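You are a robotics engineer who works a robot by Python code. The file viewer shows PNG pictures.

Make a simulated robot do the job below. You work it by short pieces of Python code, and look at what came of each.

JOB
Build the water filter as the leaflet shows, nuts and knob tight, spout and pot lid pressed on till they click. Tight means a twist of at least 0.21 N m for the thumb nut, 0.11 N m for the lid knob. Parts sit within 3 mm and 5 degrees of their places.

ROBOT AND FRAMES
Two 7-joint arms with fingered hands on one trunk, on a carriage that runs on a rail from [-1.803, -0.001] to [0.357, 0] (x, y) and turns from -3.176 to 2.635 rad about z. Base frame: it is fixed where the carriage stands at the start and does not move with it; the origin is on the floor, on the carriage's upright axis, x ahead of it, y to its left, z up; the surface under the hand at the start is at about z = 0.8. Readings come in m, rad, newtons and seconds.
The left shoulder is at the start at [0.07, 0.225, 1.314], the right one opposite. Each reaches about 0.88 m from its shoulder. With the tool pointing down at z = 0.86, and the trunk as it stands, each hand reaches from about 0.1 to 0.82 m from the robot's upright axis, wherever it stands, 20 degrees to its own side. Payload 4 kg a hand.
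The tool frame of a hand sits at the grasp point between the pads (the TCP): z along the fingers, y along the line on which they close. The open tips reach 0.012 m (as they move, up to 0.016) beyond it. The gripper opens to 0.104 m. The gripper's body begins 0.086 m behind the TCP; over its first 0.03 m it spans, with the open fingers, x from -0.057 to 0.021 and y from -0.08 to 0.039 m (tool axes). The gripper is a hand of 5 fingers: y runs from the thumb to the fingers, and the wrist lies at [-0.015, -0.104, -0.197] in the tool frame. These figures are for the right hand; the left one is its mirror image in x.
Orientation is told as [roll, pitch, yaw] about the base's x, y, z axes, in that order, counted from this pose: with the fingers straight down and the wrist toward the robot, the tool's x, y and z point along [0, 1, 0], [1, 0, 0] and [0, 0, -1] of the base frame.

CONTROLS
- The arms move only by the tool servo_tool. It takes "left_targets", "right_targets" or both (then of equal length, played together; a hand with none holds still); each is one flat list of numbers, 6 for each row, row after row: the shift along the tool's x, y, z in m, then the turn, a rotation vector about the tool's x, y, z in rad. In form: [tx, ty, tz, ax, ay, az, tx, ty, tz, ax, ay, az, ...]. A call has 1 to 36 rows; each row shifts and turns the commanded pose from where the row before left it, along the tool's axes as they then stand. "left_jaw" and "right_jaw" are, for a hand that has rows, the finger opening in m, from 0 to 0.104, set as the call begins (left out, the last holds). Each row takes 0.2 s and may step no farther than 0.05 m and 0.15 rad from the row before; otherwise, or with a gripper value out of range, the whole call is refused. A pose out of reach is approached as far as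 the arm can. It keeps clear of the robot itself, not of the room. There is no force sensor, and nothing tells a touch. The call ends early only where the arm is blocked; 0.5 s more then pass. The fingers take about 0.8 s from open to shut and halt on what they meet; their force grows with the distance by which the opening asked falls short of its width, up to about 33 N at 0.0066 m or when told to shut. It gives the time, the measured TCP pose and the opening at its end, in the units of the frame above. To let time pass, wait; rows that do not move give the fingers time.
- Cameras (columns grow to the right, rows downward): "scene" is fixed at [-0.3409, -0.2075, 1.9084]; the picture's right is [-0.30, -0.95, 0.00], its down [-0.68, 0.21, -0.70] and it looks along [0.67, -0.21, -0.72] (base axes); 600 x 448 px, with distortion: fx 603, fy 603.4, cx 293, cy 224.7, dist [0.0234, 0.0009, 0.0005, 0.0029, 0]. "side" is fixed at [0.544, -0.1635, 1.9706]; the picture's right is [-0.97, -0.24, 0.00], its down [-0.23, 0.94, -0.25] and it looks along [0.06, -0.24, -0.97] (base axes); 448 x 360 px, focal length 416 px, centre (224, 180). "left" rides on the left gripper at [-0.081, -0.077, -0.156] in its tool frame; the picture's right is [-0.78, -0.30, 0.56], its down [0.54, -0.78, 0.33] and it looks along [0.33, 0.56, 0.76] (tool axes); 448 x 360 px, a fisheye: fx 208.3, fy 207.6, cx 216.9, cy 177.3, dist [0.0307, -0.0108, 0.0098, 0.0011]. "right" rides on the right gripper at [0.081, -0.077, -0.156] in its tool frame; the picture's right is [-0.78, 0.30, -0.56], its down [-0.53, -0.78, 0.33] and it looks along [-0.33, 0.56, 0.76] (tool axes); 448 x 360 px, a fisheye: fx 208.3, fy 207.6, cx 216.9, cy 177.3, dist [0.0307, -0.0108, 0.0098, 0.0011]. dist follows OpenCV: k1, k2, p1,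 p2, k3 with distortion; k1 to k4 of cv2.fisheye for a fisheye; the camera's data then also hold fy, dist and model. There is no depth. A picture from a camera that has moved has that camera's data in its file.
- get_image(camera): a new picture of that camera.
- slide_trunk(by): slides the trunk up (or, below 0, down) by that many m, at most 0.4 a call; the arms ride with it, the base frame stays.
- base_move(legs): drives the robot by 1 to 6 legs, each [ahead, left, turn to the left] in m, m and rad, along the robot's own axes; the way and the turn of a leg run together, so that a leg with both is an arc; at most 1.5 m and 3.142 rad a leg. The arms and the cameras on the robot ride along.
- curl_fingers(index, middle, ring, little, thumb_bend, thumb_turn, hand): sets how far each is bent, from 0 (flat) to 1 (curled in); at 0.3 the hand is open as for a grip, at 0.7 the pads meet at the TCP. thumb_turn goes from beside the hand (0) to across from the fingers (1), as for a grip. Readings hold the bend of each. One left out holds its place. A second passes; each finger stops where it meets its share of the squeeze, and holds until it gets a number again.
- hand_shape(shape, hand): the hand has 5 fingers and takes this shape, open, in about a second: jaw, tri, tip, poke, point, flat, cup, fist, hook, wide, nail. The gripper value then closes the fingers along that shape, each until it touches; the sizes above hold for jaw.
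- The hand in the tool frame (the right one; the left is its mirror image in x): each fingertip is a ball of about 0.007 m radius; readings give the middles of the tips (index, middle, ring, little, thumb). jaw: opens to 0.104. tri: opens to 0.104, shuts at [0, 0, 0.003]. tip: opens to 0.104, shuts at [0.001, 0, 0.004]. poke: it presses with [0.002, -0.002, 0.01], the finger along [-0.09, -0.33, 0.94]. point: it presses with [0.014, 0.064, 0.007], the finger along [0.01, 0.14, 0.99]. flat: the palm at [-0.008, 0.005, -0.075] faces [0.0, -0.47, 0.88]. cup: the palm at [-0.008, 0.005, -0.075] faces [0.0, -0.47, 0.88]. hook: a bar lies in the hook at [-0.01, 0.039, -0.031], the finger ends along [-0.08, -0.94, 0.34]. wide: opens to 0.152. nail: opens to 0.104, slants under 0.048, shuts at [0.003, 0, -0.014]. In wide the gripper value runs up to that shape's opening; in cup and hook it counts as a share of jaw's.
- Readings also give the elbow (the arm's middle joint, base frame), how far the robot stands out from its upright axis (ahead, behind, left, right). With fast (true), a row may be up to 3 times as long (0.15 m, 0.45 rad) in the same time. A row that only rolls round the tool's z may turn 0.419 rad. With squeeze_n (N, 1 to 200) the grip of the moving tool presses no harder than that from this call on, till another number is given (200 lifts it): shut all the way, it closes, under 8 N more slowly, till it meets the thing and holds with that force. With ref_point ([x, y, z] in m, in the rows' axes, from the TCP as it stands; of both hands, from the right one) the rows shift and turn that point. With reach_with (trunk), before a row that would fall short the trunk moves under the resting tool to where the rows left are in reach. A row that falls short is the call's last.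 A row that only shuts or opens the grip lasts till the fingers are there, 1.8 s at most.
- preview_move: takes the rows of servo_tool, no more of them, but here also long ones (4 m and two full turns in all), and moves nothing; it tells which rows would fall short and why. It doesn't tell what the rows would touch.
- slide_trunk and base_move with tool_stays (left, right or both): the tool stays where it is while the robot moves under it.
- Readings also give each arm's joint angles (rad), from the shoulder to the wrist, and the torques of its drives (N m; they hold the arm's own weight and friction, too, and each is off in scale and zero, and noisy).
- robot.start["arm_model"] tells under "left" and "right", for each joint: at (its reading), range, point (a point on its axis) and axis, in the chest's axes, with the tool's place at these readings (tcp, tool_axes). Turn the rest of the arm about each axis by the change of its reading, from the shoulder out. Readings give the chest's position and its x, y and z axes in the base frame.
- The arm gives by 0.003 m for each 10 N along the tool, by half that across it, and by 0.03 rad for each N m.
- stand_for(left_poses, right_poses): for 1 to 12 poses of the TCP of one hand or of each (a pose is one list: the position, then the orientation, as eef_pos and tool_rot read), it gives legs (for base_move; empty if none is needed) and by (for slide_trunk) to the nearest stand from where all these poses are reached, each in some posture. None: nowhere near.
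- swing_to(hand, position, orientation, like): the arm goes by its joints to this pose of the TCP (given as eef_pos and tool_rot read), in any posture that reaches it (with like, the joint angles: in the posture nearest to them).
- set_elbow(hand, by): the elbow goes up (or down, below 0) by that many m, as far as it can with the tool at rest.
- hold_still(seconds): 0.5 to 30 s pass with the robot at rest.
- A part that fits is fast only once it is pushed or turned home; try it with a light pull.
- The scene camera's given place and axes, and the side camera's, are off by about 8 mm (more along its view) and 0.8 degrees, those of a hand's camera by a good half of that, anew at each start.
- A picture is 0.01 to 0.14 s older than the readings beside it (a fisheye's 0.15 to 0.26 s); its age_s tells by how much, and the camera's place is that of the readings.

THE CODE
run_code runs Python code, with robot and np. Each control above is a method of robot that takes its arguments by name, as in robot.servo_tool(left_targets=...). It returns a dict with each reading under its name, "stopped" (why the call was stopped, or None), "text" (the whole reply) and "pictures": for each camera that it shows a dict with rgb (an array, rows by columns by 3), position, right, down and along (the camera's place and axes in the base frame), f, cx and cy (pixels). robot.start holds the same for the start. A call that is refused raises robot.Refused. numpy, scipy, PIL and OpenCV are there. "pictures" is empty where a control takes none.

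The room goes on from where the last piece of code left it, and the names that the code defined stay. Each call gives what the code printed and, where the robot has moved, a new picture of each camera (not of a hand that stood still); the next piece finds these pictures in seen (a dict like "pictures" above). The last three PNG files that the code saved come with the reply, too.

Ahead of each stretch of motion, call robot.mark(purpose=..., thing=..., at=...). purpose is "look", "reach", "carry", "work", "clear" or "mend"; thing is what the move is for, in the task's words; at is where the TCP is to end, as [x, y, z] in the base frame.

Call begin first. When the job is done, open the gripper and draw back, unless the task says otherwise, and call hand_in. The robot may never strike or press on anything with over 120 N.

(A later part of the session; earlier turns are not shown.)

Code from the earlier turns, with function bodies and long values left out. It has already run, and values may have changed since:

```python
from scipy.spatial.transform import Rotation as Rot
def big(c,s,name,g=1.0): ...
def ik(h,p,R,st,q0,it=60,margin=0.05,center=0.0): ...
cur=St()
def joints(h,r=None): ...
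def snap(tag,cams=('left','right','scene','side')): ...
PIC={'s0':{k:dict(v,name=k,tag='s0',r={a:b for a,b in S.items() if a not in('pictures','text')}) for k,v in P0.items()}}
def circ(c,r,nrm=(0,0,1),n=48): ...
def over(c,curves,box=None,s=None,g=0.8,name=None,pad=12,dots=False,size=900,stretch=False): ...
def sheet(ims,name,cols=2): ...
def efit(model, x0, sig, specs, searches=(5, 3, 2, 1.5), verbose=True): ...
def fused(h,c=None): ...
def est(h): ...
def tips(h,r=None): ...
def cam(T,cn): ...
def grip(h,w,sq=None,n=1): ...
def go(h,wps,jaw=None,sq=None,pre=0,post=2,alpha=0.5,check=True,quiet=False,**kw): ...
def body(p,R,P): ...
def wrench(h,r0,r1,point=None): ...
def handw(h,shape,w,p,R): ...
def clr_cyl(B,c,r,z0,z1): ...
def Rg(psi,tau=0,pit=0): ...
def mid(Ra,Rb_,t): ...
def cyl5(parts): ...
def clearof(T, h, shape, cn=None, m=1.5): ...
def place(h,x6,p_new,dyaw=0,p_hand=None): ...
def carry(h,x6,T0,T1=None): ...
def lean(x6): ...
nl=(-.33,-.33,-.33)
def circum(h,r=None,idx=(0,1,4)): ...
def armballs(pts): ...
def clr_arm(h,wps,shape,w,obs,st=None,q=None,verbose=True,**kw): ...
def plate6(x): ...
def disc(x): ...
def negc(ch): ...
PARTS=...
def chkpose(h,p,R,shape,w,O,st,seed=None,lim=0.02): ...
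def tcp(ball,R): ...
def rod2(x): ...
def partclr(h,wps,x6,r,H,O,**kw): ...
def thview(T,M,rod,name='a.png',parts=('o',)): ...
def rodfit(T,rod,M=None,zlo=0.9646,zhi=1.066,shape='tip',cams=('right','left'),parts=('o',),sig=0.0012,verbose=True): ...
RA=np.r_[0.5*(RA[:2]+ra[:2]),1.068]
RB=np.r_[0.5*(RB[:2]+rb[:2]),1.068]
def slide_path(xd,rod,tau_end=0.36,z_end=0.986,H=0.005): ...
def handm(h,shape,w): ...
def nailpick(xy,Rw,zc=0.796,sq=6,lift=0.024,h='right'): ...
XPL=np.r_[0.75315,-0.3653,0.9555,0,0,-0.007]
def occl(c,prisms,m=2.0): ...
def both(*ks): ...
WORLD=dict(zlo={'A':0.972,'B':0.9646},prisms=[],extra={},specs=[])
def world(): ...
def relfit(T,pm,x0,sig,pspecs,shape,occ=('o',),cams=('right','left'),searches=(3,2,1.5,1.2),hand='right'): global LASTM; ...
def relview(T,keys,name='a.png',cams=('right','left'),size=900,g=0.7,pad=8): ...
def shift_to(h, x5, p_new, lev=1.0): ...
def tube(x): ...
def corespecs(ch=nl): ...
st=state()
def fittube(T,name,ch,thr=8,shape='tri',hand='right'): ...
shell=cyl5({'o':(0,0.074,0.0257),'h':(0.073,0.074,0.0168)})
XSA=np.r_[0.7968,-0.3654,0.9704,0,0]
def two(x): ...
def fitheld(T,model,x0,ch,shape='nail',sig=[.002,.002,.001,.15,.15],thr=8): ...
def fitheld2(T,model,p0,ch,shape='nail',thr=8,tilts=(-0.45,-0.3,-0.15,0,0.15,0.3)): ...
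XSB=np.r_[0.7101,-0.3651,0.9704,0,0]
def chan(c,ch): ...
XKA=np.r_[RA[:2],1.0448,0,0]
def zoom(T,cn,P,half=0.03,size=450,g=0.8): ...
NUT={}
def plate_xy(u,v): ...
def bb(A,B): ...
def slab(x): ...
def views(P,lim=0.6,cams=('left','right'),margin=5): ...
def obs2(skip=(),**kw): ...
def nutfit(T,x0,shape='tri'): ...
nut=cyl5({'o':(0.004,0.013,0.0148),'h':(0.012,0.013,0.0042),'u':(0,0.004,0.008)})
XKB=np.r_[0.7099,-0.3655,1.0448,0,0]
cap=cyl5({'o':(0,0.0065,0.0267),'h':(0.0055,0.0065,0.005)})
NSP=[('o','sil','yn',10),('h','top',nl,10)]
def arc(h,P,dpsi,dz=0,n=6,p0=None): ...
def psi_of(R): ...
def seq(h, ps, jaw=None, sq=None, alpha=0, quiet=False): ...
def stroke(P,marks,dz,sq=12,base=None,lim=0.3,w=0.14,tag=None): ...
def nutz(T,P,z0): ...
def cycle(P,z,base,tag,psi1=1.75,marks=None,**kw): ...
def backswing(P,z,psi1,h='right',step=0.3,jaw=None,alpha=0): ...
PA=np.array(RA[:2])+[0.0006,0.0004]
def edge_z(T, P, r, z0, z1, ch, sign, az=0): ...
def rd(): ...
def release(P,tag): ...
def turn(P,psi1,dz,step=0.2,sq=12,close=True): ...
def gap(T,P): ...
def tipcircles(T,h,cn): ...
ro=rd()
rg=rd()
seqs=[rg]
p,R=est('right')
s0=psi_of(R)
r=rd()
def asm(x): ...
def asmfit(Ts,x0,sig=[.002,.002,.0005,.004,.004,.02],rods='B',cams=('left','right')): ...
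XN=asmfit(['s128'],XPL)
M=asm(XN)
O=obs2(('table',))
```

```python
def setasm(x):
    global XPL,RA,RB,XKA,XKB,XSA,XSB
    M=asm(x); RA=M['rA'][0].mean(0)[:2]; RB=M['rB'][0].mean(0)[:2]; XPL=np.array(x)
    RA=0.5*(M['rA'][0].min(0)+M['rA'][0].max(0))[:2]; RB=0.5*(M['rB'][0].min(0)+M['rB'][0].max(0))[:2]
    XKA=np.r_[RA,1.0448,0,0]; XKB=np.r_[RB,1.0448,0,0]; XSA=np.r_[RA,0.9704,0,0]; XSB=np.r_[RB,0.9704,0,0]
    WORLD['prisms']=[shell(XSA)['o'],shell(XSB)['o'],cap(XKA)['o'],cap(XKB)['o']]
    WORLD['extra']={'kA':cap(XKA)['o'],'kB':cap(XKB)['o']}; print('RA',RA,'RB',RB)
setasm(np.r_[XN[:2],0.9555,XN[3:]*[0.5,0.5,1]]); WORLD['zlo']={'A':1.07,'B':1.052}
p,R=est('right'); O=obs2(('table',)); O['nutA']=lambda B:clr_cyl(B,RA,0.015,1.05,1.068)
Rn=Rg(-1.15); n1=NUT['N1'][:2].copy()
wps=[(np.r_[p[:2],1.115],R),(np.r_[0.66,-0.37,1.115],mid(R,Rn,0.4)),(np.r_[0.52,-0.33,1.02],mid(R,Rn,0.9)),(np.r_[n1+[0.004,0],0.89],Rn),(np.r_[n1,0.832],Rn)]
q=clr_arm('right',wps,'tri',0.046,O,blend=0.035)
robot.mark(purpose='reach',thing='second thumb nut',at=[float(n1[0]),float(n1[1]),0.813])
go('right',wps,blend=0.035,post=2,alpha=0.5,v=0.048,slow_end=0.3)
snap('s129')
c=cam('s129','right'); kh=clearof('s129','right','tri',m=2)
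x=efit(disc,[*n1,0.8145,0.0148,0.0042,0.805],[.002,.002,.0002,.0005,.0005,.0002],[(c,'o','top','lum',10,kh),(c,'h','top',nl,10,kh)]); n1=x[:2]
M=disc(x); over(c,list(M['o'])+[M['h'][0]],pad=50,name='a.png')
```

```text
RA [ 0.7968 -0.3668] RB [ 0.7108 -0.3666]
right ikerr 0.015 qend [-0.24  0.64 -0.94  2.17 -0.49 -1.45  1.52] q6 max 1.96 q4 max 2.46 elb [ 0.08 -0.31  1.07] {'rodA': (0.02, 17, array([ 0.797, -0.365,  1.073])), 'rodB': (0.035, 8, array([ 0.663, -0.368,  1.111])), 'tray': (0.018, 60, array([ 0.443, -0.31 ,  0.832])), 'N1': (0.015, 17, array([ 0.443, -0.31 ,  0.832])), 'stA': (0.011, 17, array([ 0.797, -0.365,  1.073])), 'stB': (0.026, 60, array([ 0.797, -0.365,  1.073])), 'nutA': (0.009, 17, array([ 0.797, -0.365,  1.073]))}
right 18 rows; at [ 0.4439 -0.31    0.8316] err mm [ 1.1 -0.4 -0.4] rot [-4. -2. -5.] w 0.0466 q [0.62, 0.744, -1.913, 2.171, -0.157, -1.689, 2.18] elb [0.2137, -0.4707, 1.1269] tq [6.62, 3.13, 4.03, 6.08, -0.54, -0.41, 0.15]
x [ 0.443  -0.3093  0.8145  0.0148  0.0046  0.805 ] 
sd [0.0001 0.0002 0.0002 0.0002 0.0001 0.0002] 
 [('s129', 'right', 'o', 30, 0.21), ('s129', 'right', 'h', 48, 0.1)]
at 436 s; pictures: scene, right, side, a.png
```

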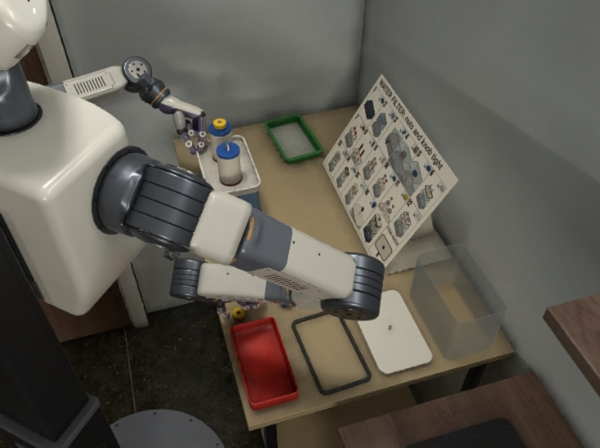

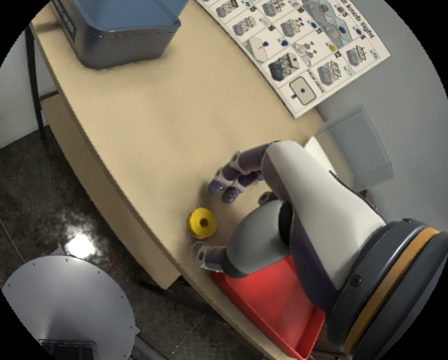

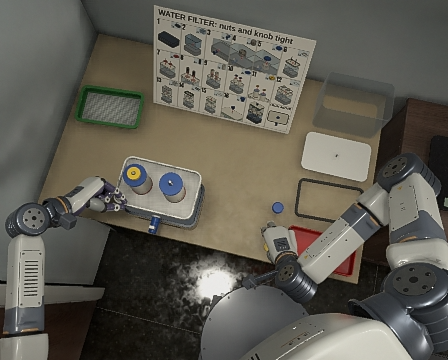

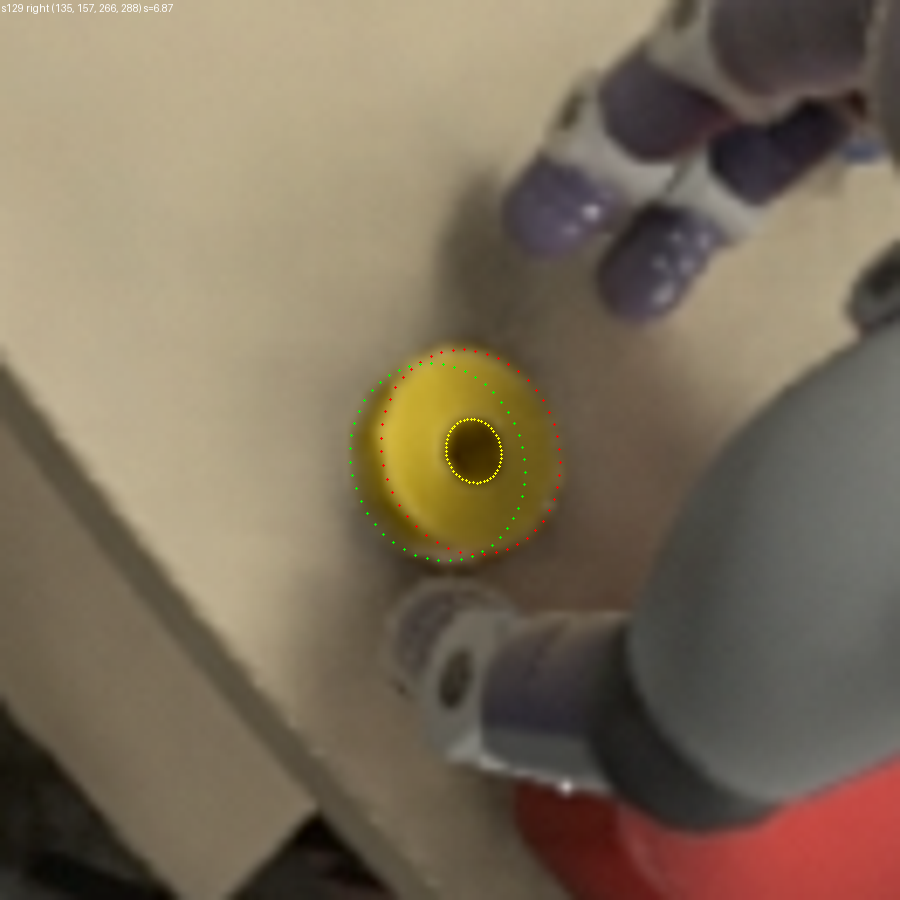

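```python
pn=np.r_[n1-(Rn@np.array([0,-0.001,0]))[:2],0.8132]
go('right',[(pn,Rn)],v=0.007,blend=0,post=1,alpha=0.5)
print(np.round(tips('right'),4))
grip('right',0.0,sq=9,n=1)
print('circum',circum('right'))
robot.mark(purpose='carry',thing='second thumb nut',at=[0.711,-0.366,1.068])
p,R=est('right')
go('right',[(p+[0.002,0,0.03],R)],v=0.012,acc=1,post=2,alpha=0.5)
snap('s130',('right',))
pm,Rm=fused('right'); cc=pm+Rm@circum('right'); c=cam('s130','right'); kh=clearof('s130','right','tri',m=1)
xh=efit(nut,np.r_[cc[:2],cc[2]-0.0085,0,0],[.001,.001,.001,.05,.05],[(c,'o','top','lum',10,kh),(c,'h','top',nl,10)])
M=nut(xh); over(c,list(M['o'])+[M['h'][0]],pad=25,name='a.png'); print(cc,cur.r['right_fingertips'],cur.r['left_fingertips'][0],cur.r['left_fingertips'][4])
del PARTS['N1']
xh[3:]*=0.3
p,R=est('right'); O=obs2(('table',)); O['nutA']=lambda B:clr_cyl(B,RA,0.015,1.05,1.068)
pB,RB_=place('right',np.r_[xh,0],np.r_[RB[:2],1.074],dyaw=1.0)
wr=[(p+[0.02,-0.01,0.06],R),(np.r_[0.58,-0.39,1.06],mid(R,RB_,0.7)),(pB+[-0.05,-0.01,0.025],RB_),(pB+[0,0,0.015],RB_),(pB,RB_)]
q=clr_arm('right',wr,'tri',0.022,O,blend=0.03)
partclr('right',wr,xh,0.015,0.013,O,blend=0.03)
```

```text
right 5 rows; at [ 0.4438 -0.3105  0.8147] err mm [ 0.4 -0.4  1.5] rot [-5. -3. -5.] w 0.0466 q [0.614, 0.724, -1.934, 2.114, -0.164, -1.655, 2.21] elb [0.218, -0.4672, 1.1226] tq [5.92, 2.52, 3.38, 5.76, -0.63, -0.41, 0.16]
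[[ 0.4638 -0.3341  0.8111]
 [ 0.4478 -0.3416  0.8119]
 [ 0.4189 -0.3138  0.8698]
 [ 0.4083 -0.318   0.8768]
 [ 0.4332 -0.2827  0.8124]]
right grip w 0.0203 tips [[0.0087, 0.0152, 0.0041], [-0.0086, 0.017, 0.0039], [-0.0247, -0.0071, -0.057], [-0.0358, -0.0083, -0.0629], [0.0006, -0.0219, 0.0034]] bend [0.63, 0.63, 0.96, 0.97, 0.6, 1.0] pos [0.4444, -0.3105, 0.8154] None
circum [-0.0018 -0.0019  0.0037]
right 5 rows; at [ 0.4454 -0.3095  0.8445] err mm [-0.2  0.9  0.5] rot [-1.  0. -0.] w 0.0194 q [0.632, 0.75, -1.908, 2.211, -0.145, -1.719, 2.168] elb [0.215, -0.4717, 1.1336] tq [5.59, 1.96, 3.69, 5.41, -0.59, -0.39, 0.21]
x [ 0.4431 -0.3078  0.8317 -0.0196  0.041 ] 
sd [0.0005 0.0006 0.0008 0.029  0.0346] 
 [('s130', 'right', 'o', 10, 0.19), ('s130', 'right', 'h', 48, 0.11)]
[ 0.4425 -0.3084  0.8407] [[0.0086, 0.0145, 0.0041], [-0.0094, 0.0164, 0.0041], [-0.0245, -0.0054, -0.0653], [-0.0365, -0.0056, -0.0703], [0.0006, -0.0219, 0.0034]] [-0.0011, 0.0064, 0.0043] [0.0005, -0.0058, 0.0027]
right ikerr 0.000 qend [ 1.13  0.58 -1.25  1.99  0.84 -1.28  0.75] q6 max 1.74 q4 max 2.45 elb [ 0.33 -0.52  1.22] {'rodB': (0.013, 60, array([ 0.713, -0.366,  1.087])), 'tray': (0.034, 60, array([ 0.449, -0.311,  0.853])), 'stB': (0.024, 17, array([ 0.713, -0.366,  1.087]))}
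part {'rodB': (0.012, array([ 0.713, -0.366,  1.087])), 'tray': (0.025, array([ 0.447, -0.311,  0.849])), 'stB': (0.022, array([ 0.713, -0.366,  1.087]))}
at 440 s; pictures: scene, right, side, a.png
```

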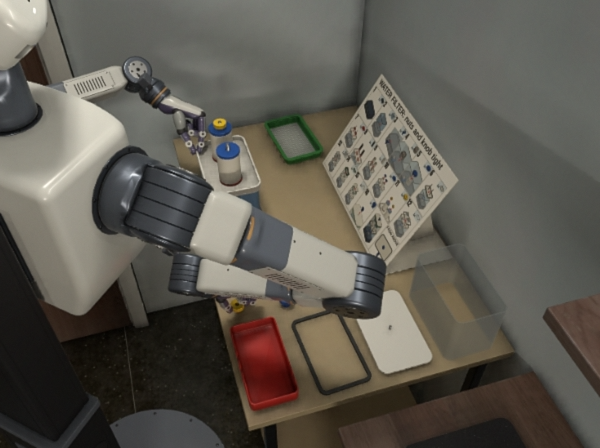

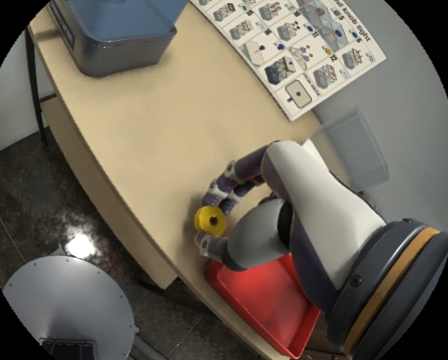

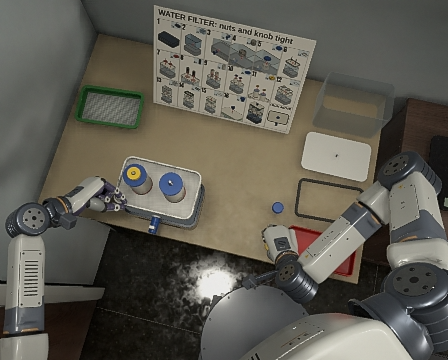

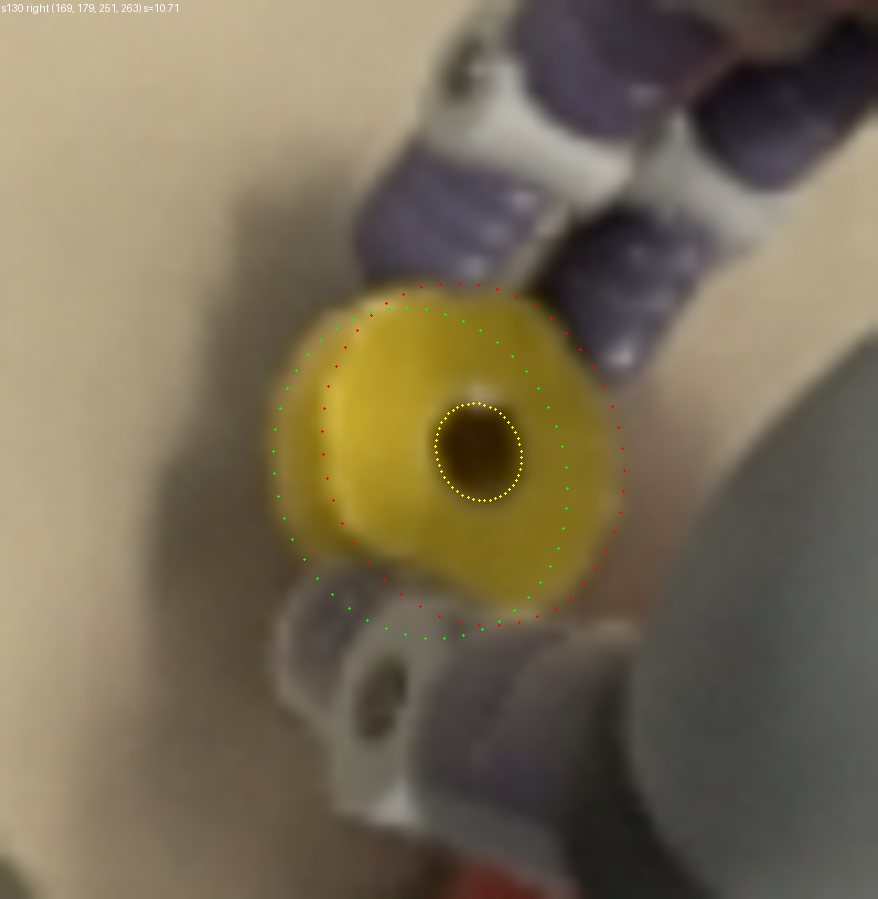

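```python
go('right',wr,blend=0.03,post=3,alpha=0.5,slow_end=0.25)
snap('s131')
nut=cyl5({'o':(0.004,0.014,0.0148),'h':(0.013,0.014,0.0044),'u':(0,0.004,0.008)})
x0=lean(carry('right',xh-[0,0,0.001,0,0],'s130','s131')); print(x0)
x5=relfit('s131',nut,x0,[.002,.002,.0015,.06,.06],NSP,'tri',searches=(4,3,2,1.5,1.2))
print('off mm',np.round(1000*(x5[:3]-np.r_[RB[:2],1.068]),1),circum('right'))
relview('s131',['o','h','rodB','kB'],pad=10,g=0.7)
```

```text
right 16 rows; at [ 0.7151 -0.365   1.086 ] err mm [ 1.7  0.6 -0.8] rot [ 1.  2. -0.] w 0.019 q [1.415, 0.621, -1.587, 1.995, 0.922, -1.08, 0.922] elb [0.3394, -0.5385, 1.2994] tq [14.84, -0.05, 8.53, 1.43, -0.58, 0.53, 0.25]
[ 0.7125 -0.3659  1.0722  0.0014  0.0021]
s131 part [ 0.7121 -0.3652  1.071   0.0555  0.0067] cam d [ 0.5  0.9  1.2  1.2 -2.   0.6  0.6  0.4  0.5 -0.5 -1.1 -0.4]
off mm [1.3 1.4 3. ] [-0.0022 -0.0015  0.0037]
at 444 s; pictures: scene, right, side, a.png
```

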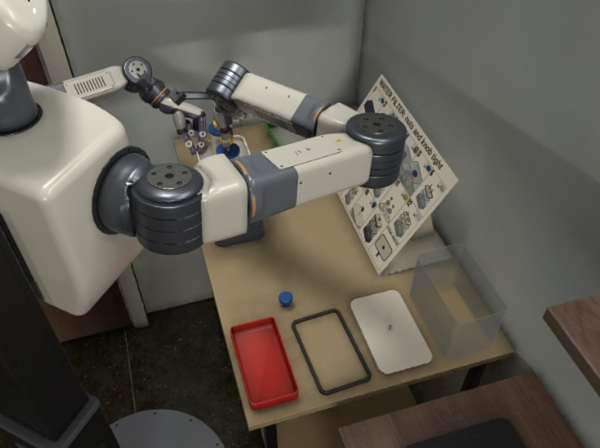

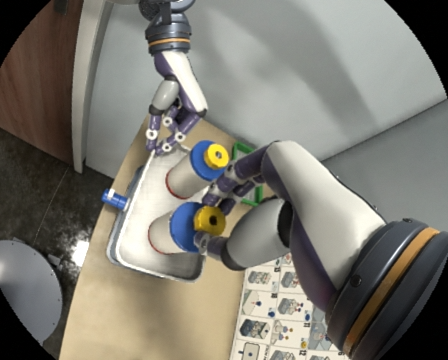

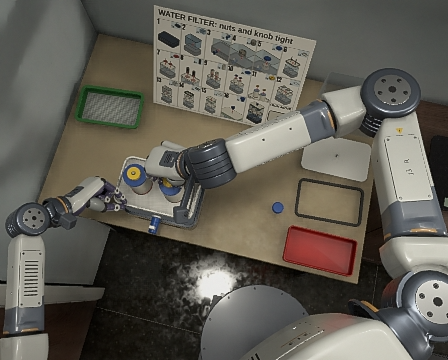

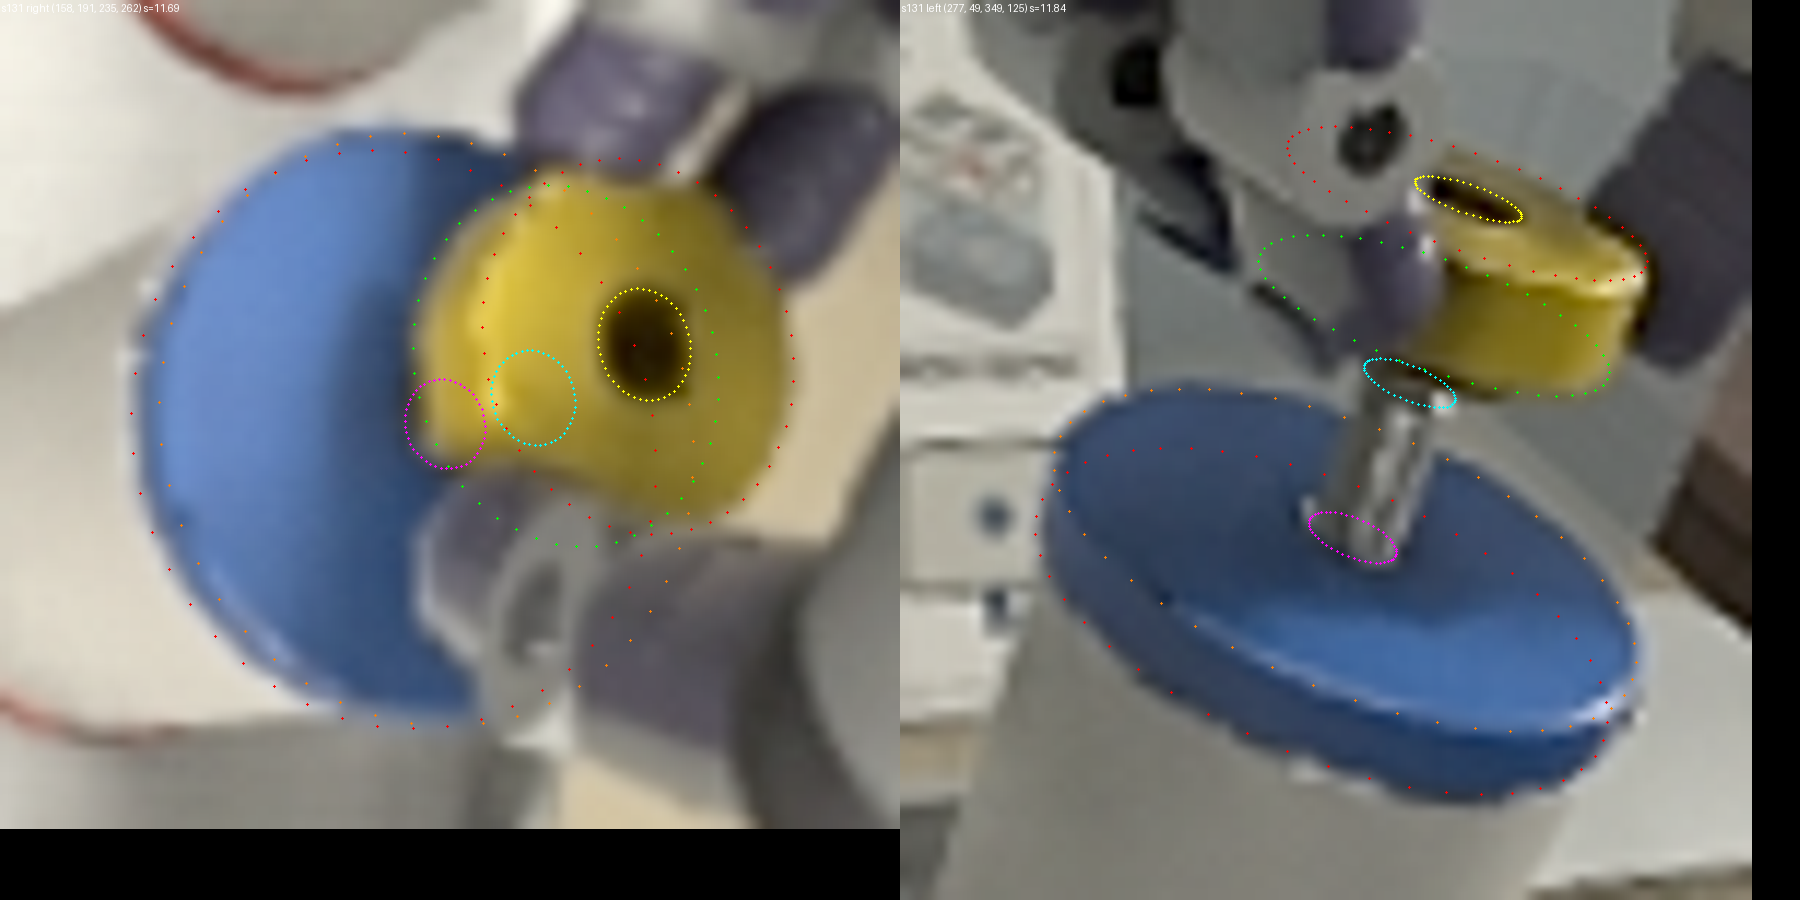

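```python
r0=cur.r
p1,R1=shift_to('right',x5,np.r_[RB[:2]+[0.0004,0.0001],1.0702],lev=0.7)
go('right',[(p1,R1),(p1+[0,0,-0.0065],R1)],v=0.002,w=0.02,acc=1,blend=0,post=2,alpha=0)
print(wrench('right',r0,cur.r),cur.r['right_fingertips'])
snap('s132',('left','right'))
x0=lean(carry('right',x5,'s131','s132')); print(x0)
x5b=relfit('s132',nut,x0,[.002,.002,.0025,.06,.06],NSP,'tri',searches=(3,2,1.5,1.2))
print('off mm',np.round(1000*(x5b[:3]-np.r_[RB[:2],1.068]),1))
relview('s132',['o','h','rodB','kB'],pad=10,g=0.7)
```

```text
right 8 rows; at [ 0.7122 -0.3661  1.0787] err mm [-1.1 -0.1 -0.3] rot [ 6. -0.  0.] w 0.0196 q [1.403, 0.616, -1.6, 2.007, 0.866, -1.094, 0.939] elb [0.3352, -0.5378, 1.2928] tq [15.06, -0.22, 8.29, 1.5, -0.53, 0.44, 0.22]
[-0.37  0.12 -0.01 -0.05  0.04 -0.01] [[0.0086, 0.0145, 0.0041], [-0.0094, 0.0164, 0.0041], [-0.0254, -0.0045, -0.0652], [-0.0371, -0.005, -0.071], [0.0007, -0.0205, 0.0032]]
[ 0.7093 -0.3668  1.0638  0.022   0.0007]
s132 part [ 0.7102 -0.3668  1.0633  0.0291  0.0183] cam d [-0.3  0.6  1.2  1.  -0.3  0.2  0.5  0.4  0.5 -0.4 -1.5 -0.7]
off mm [-0.6 -0.2 -4.7]
at 445 s; pictures: scene, right, side, a.png
```

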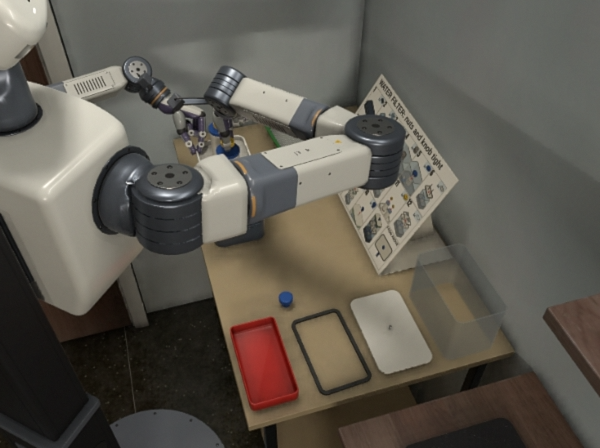

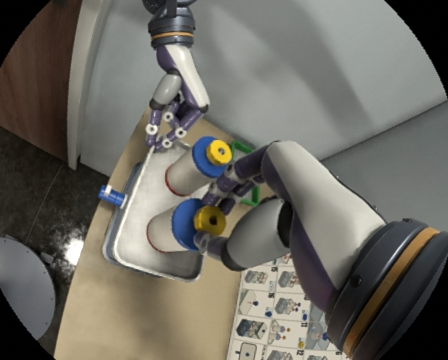

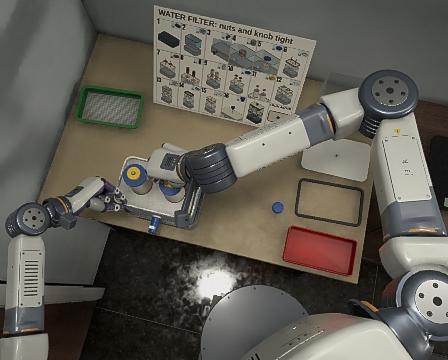

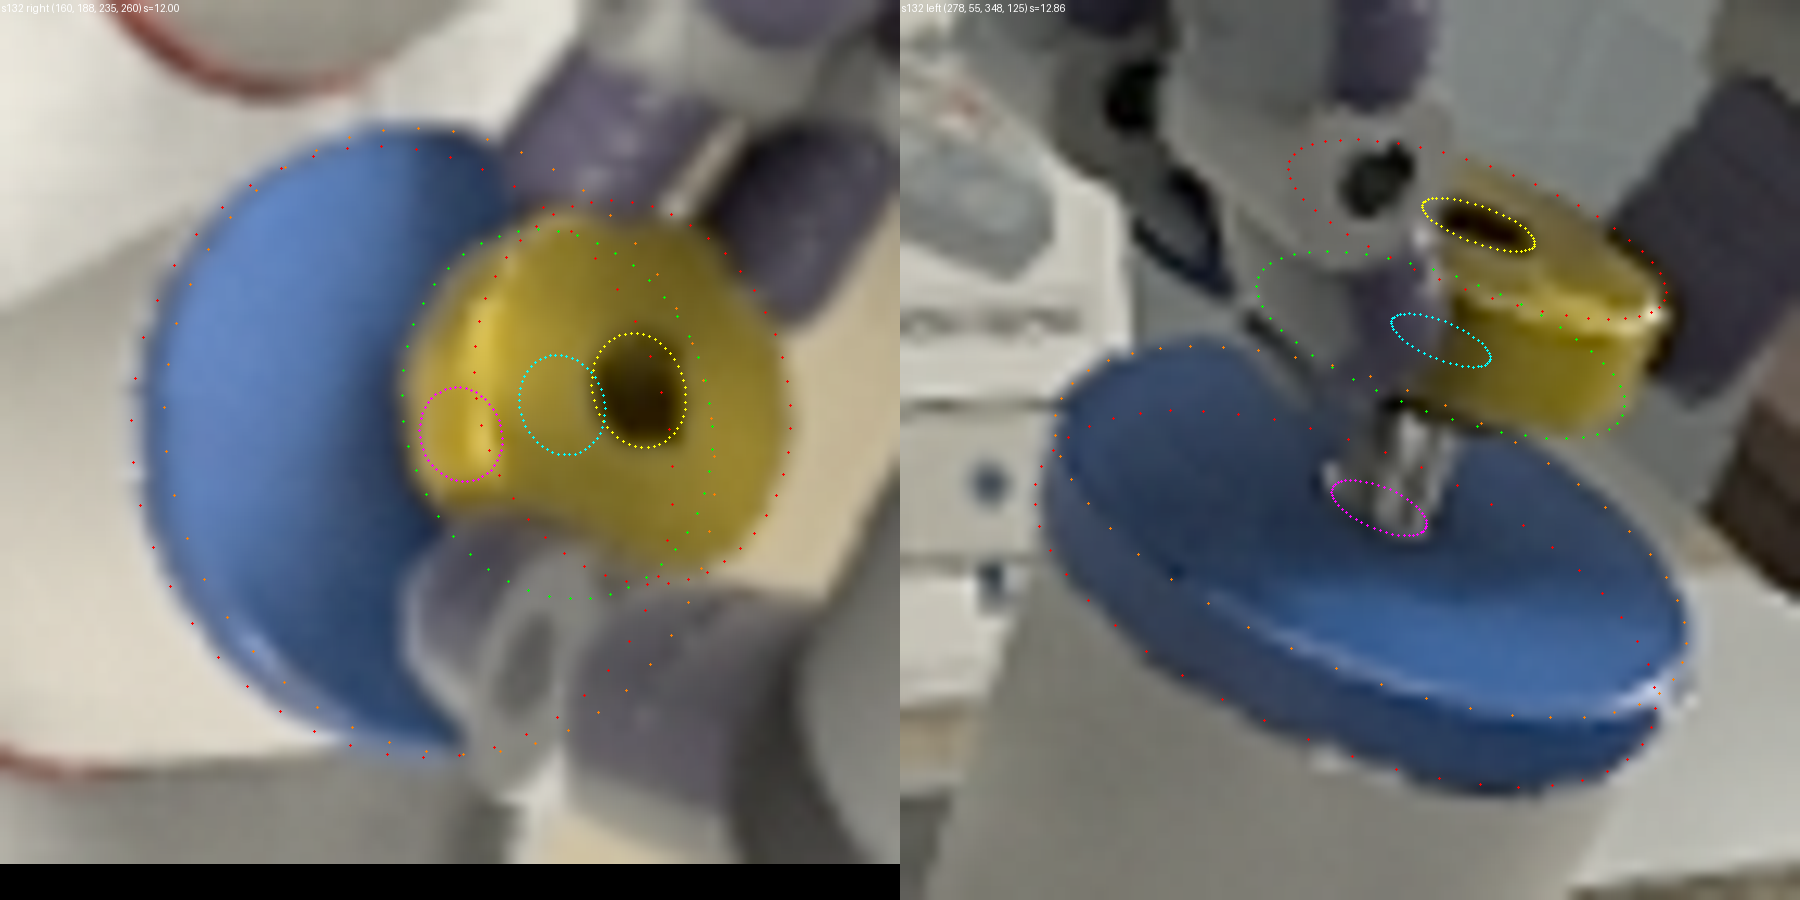

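```python
p1,R1=shift_to('right',x5b,np.r_[RB[:2],1.0535],lev=0.5)
go('right',[(p1,R1)],v=0.0025,acc=1,blend=0,post=2,alpha=0)
print(wrench('right',r0,cur.r),cur.r['right_fingertips'])
snap('s133',('left','right'))
x0=lean(carry('right',x5b,'s132','s133')); print(x0)
x5c=relfit('s133',nut,x0,[.002,.002,.0025,.06,.06],NSP,'tri',searches=(3,2,1.5,1.2))
print('off mm',np.round(1000*(x5c[:3]-np.r_[RB[:2],1.0513]),1),gap('s133',RB))
relview('s133',['o','h','rodB','kB'],pad=10,g=0.7)
print([l for l in cur.r['text'].split('\n') if 'allow' in l])
```

```text
right 6 rows; at [ 0.7125 -0.367   1.0703] err mm [-1.3 -1.4  1.1] rot [5. 3. 0.] w 0.0205 q [1.386, 0.611, -1.609, 2.007, 0.822, -1.093, 0.953] elb [0.34, -0.5378, 1.2912] tq [13.84, -0.59, 7.12, 0.77, -0.41, 0.06, 0.14]
[ 0.43 -0.35 -3.16 -0.13  0.21 -0.03] [[0.009, 0.0152, 0.004], [-0.0071, 0.0162, 0.0044], [-0.0254, -0.0045, -0.0652], [-0.0371, -0.005, -0.071], [0.0007, -0.0205, 0.0032]]
[ 0.7106 -0.3679  1.0549  0.0133  0.0122]
s133 part [ 0.7106 -0.3662  1.0564 -0.0053 -0.0567] cam d [-0.4 -0.4  1.3 -0.5  0.7 -0.4  0.5  0.4  0.4 -0.4 -1.2 -0.6]
off mm [-0.2  0.3  5.1] cap 44.86 head bottom 55.58 top 69.54
["right joints allow a turn about the tool's z of: [2.269, -3.491]"]
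at 447 s; pictures: scene, right, side, a.png
```

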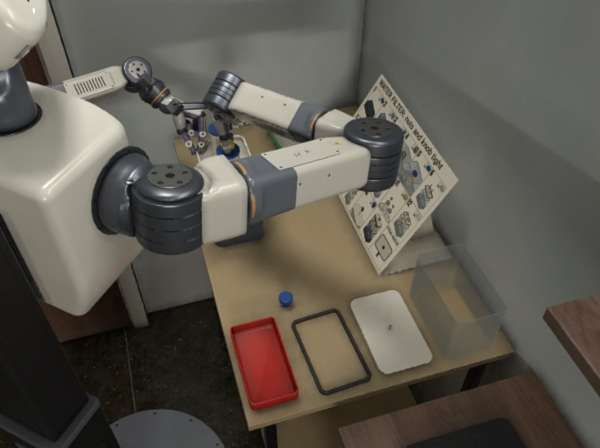

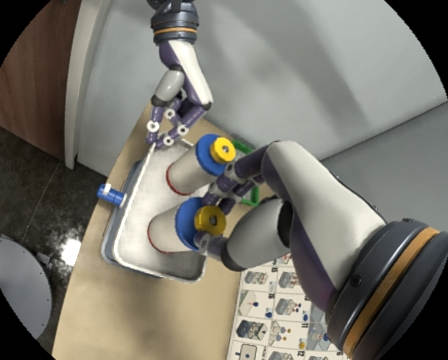

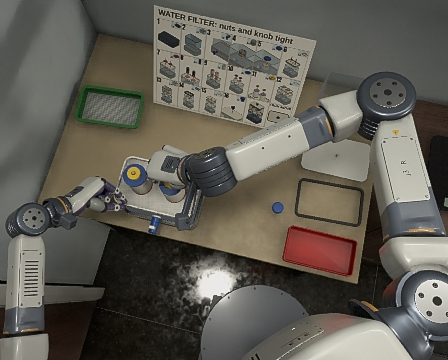

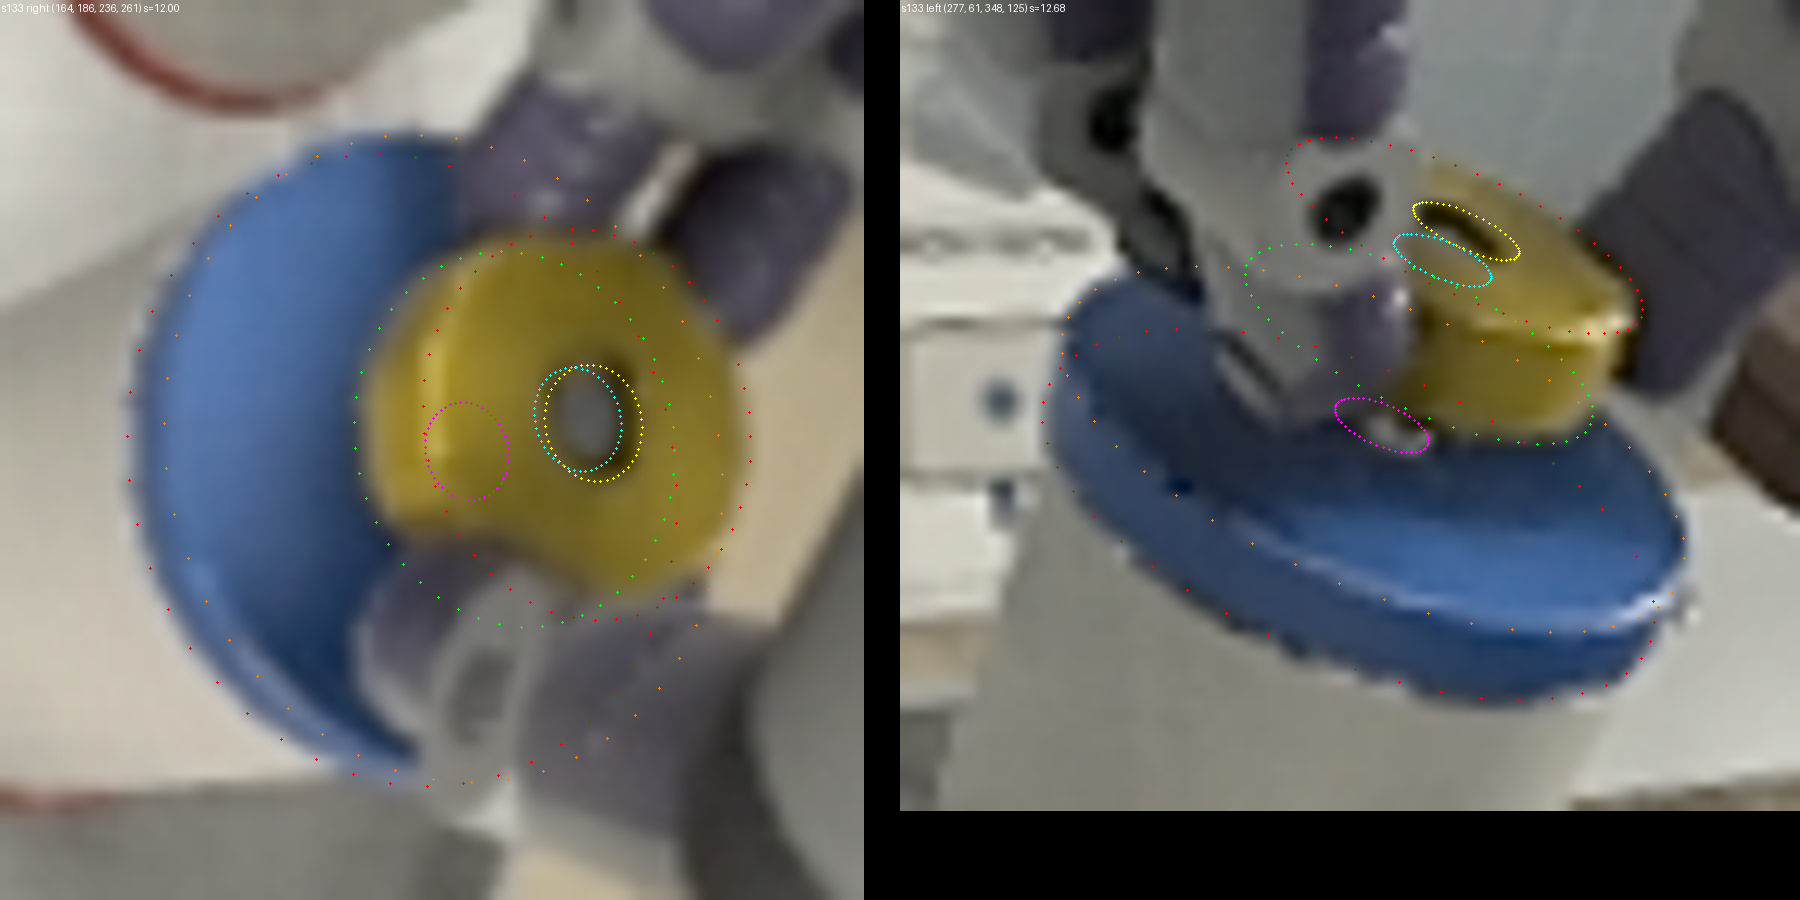

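```python
robot.mark(purpose='work',thing='second thumb nut',at=[0.711,-0.366,1.066])
p,R=est('right'); pm,Rm=fused('right'); cen=RB+0.5*(p-pm)[:2]
go('right',arc('right',cen,-1.55-psi_of(R),dz=-0.0003),w=0.14,blend=0,post=0,alpha=0)
release(RB,'s134')
print([l for l in cur.r['text'].split('\n') if 'allow' in l])
PB=RB+(est('right')[0]-fused('right')[0])[:2]*0.5; print(PB,est('right')[0],fused('right')[0])
q=joints('right'); O=obs2(('stB','rodB'))
for psi in (-1.6,0,1.0,1.5,2.0):
    q,e,er,pts=ik('right',np.r_[RB,1.066],Rg(psi),st,q,center=0.02,it=80); B=np.vstack([handw('right','tri',0.046,np.r_[RB,1.066],Rg(psi)),armballs(pts)])
    print(psi,round(e,4),np.round(q,2),{k:round(float(f(B).min()),3) for k,f in O.items() if f(B).min()<0.04})
sheet([over(cam('s134','left'),[np.r_[RB,1.068]],box=(270,45,360,130),size=660,g=0.6),over(cam('s134','right'),[np.r_[RB,1.068]],box=(160,170,260,260),size=660,g=0.6)],'a.png',cols=3)
```

```text
right 11 rows; at [ 0.7126 -0.3685  1.0704] err mm [ 0.5 -0.4  1.5] rot [ 1. -2.  2.] w 0.0212 q [1.414, 0.199, -1.634, 1.737, 0.923, -1.984, 2.246] elb [0.4633, -0.4752, 1.2925] tq [15.98, -0.76, 6.47, 1.1, -0.24, -0.72, 0.17]
s134 released wrench [-1.69 -0.46 -2.23 -0.13 -0.07 -0.03] dq7 -0.01 w 0.0212 gap cap 44.70 head bottom 59.00 top 69.57 pos [0.7129, -0.3683, 1.0703] [0.7107, -0.368, 1.0683]
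["right joints allow a turn about the tool's z of: [0.873, -4.887]"]
[ 0.7113 -0.3666] [ 0.7121 -0.3681  1.0689] [ 0.7111 -0.368   1.0687]
-1.6 0.0 [ 1.42  0.2  -1.66  1.73  0.95 -1.95  2.33] {}
0 0.0 [ 1.59  0.61 -1.85  1.96  1.   -0.82  0.85] {'rodA': 0.036, 'stA': 0.024}
1.0 0.0 [ 1.49  0.55 -1.7   1.58  2.   -0.94 -0.91] {'stA': 0.033}
1.5 0.0 [ 1.42  0.41 -1.57  1.35  2.09 -1.34 -1.42] {}
2.0 0.0 [ 1.4   0.25 -1.54  1.14  2.05 -1.67 -1.84] {}
at 451 s; pictures: scene, right, side, a.png
```

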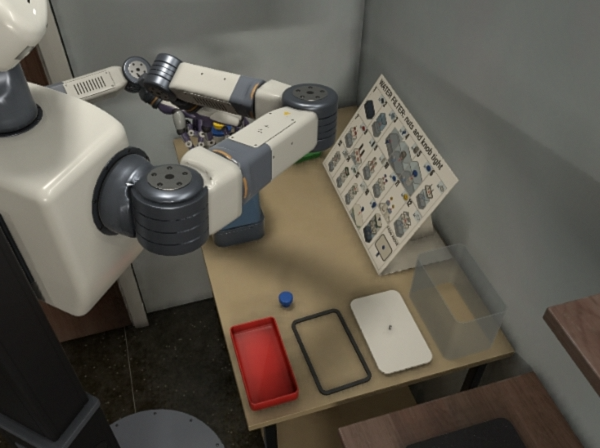

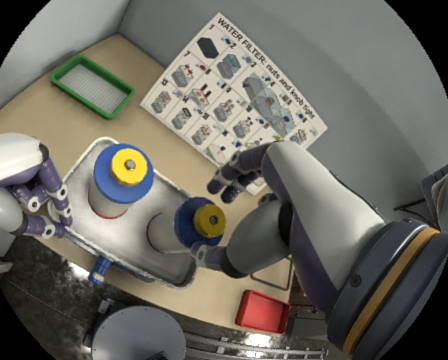

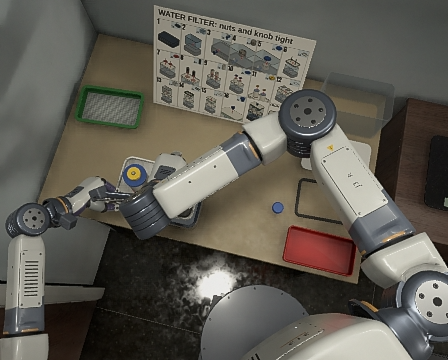

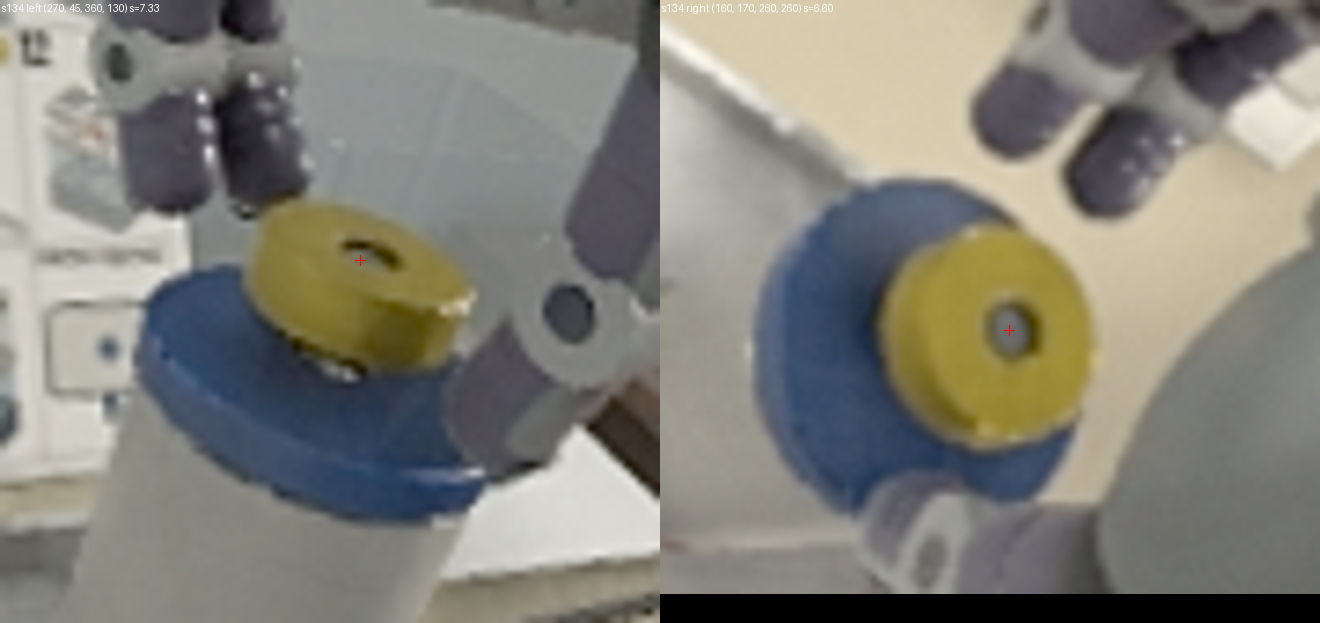

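```python
for i,z in enumerate((1.0662,1.0655)):
    backswing(PB,z,2.0); turn(PB,-1.5,-0.0005,step=0.2,sq=18); print([cur.r['right_fingertips'][k] for k in(0,1,4)]); w_=release(RB,'s13%d'%(5+i))
    if w_[5]<-0.15: break
sheet([over(cam(T,'left'),[np.r_[RB,1.068]],box=(270,45,360,130),size=660,g=0.6) for T in ('s134','s135','s136') if T in PIC],'a.png',cols=3)
```

```text
right 14 rows; at [ 0.7116 -0.3674  1.0661] err mm [ 0.3 -0.8 -0.1] rot [6. 1. 5.] w 0.0456 q [1.447, 0.25, -1.613, 1.148, 2.114, -1.642, -1.864] elb [0.4509, -0.4856, 1.301] tq [18.39, -1.42, 7.63, 0.67, 0.81, -0.21, 0.19]
[[0.0091, 0.013, 0.0039], [-0.0092, 0.0118, 0.0033], [-0.0009, -0.0172, 0.0015]]
s135 released wrench [-0.99 -3.   -0.22  0.13 -0.12  0.1 ] dq7 -0.01 w 0.0147 gap cap 44.74 head bottom 58.32 top 69.48 pos [0.7121, -0.3666, 1.0658] [0.7105, -0.3675, 1.0661]
right 14 rows; at [ 0.7113 -0.3673  1.0659] err mm [ 0.  -0.8  0.4] rot [9. 3. 5.] w 0.0467 q [1.464, 0.248, -1.651, 1.145, 2.147, -1.625, -1.878] elb [0.4523, -0.4865, 1.3099] tq [19.42, -0.99, 7.34, 0.27, 0.61, -0.23, 0.19]
[[0.0077, 0.011, 0.0025], [-0.0089, 0.0143, 0.0025], [0.0011, -0.015, 0.0018]]
s136 released wrench [-5.3  -1.    0.86  0.08  0.08 -0.09] dq7 -0.15 w 0.0173 gap cap 45.53 head bottom 58.21 top 69.84 pos [0.712, -0.3675, 1.0649] [0.7106, -0.3674, 1.0647]
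at 472 s; pictures: scene, right, side, a.png
```

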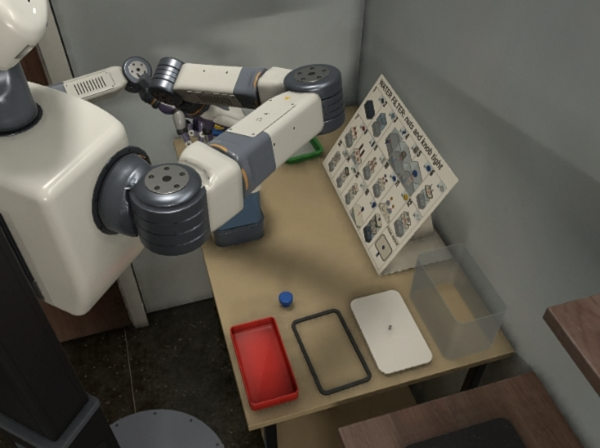

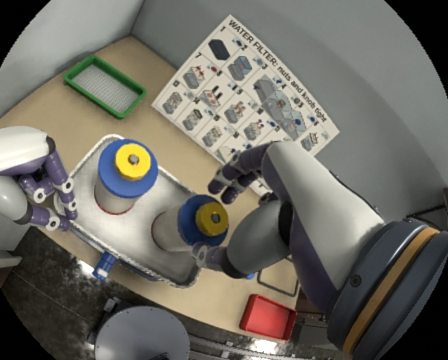

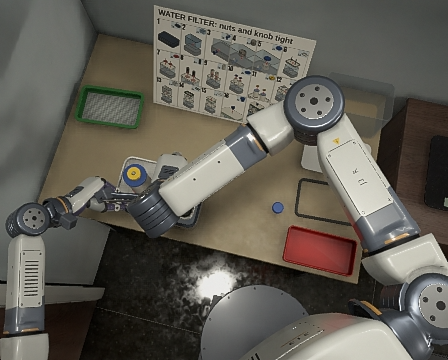

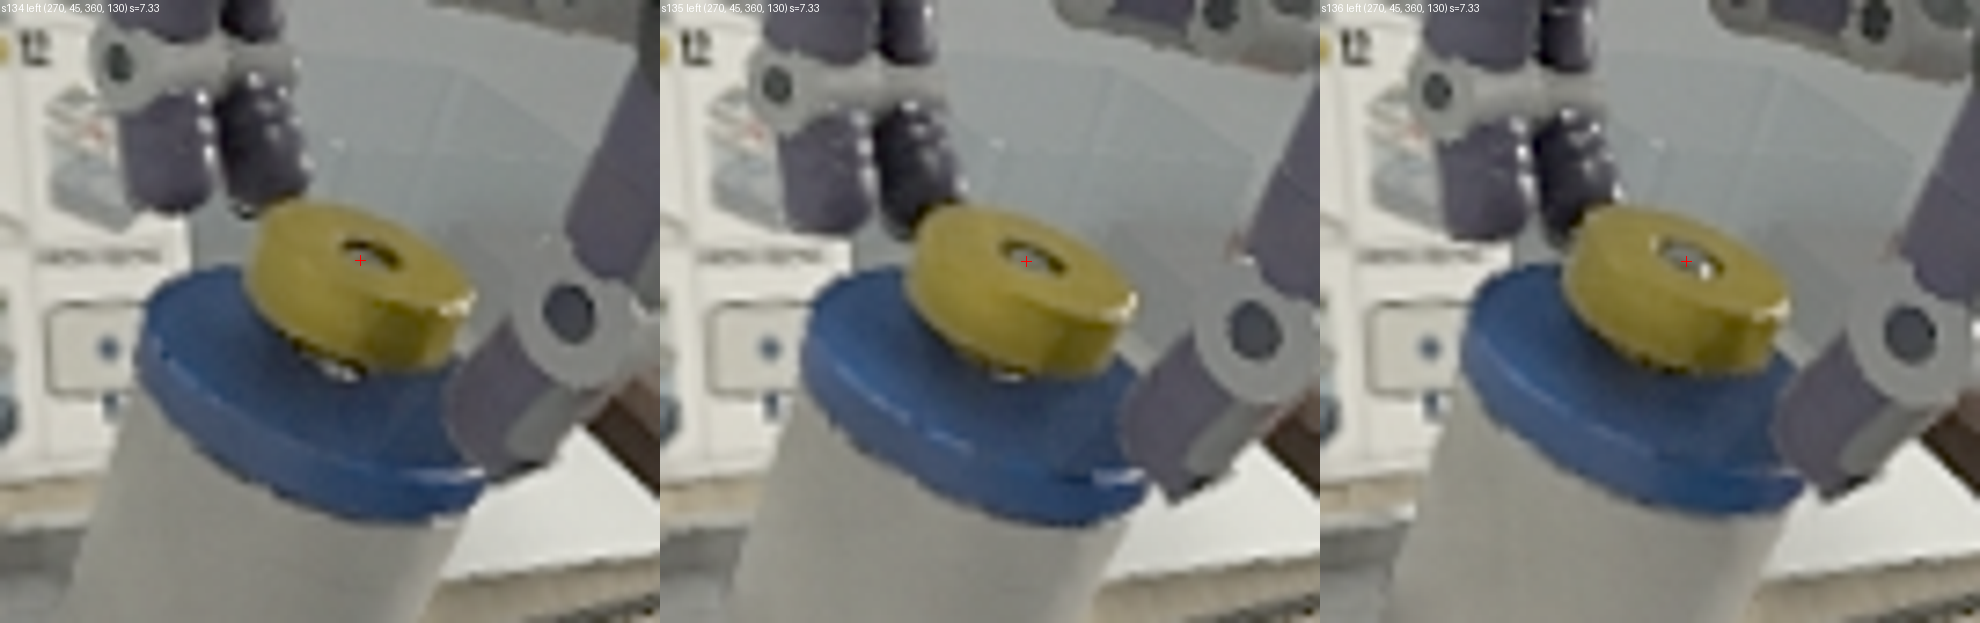

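```python
backswing(PB,1.0645,2.0); turn(PB,-1.5,-0.0005,step=0.2,sq=18); print([cur.r['right_fingertips'][k] for k in(0,1,4)]); w_=release(RB,'s137')
sheet([over(cam(T,'left'),[np.r_[RB,1.068]],box=(270,45,360,130),size=660,g=0.6) for T in ('s136','s137')]+[over(cam('s137','left'),[np.r_[RA,1.068]],box=(195,45,285,130),size=660,g=0.6)],'a.png',cols=3)
print(gap('s137',RA))
```

```text
right 14 rows; at [ 0.7101 -0.3667  1.0647] err mm [-1.2 -0.1  0.2] rot [8. 1. 2.] w 0.0464 q [1.471, 0.25, -1.672, 1.148, 2.161, -1.611, -1.885] elb [0.4522, -0.4831, 1.311] tq [18.64, -1.29, 7.18, 0.09, 0.72, -0.18, 0.24]
[[0.009, 0.015, 0.0041], [-0.0089, 0.0138, 0.0031], [-0.0014, -0.0161, 0.0019]]
s137 released wrench [ 0.94 -0.68 -2.61 -0.05 -0.11  0.01] dq7 0.07 w 0.0159 gap cap 44.72 head bottom 57.40 top 68.60 pos [0.7109, -0.3659, 1.0644] [0.7105, -0.368, 1.0633]
cap 44.06 head bottom 55.98 top 65.55
at 483 s; pictures: scene, side, a.png
```

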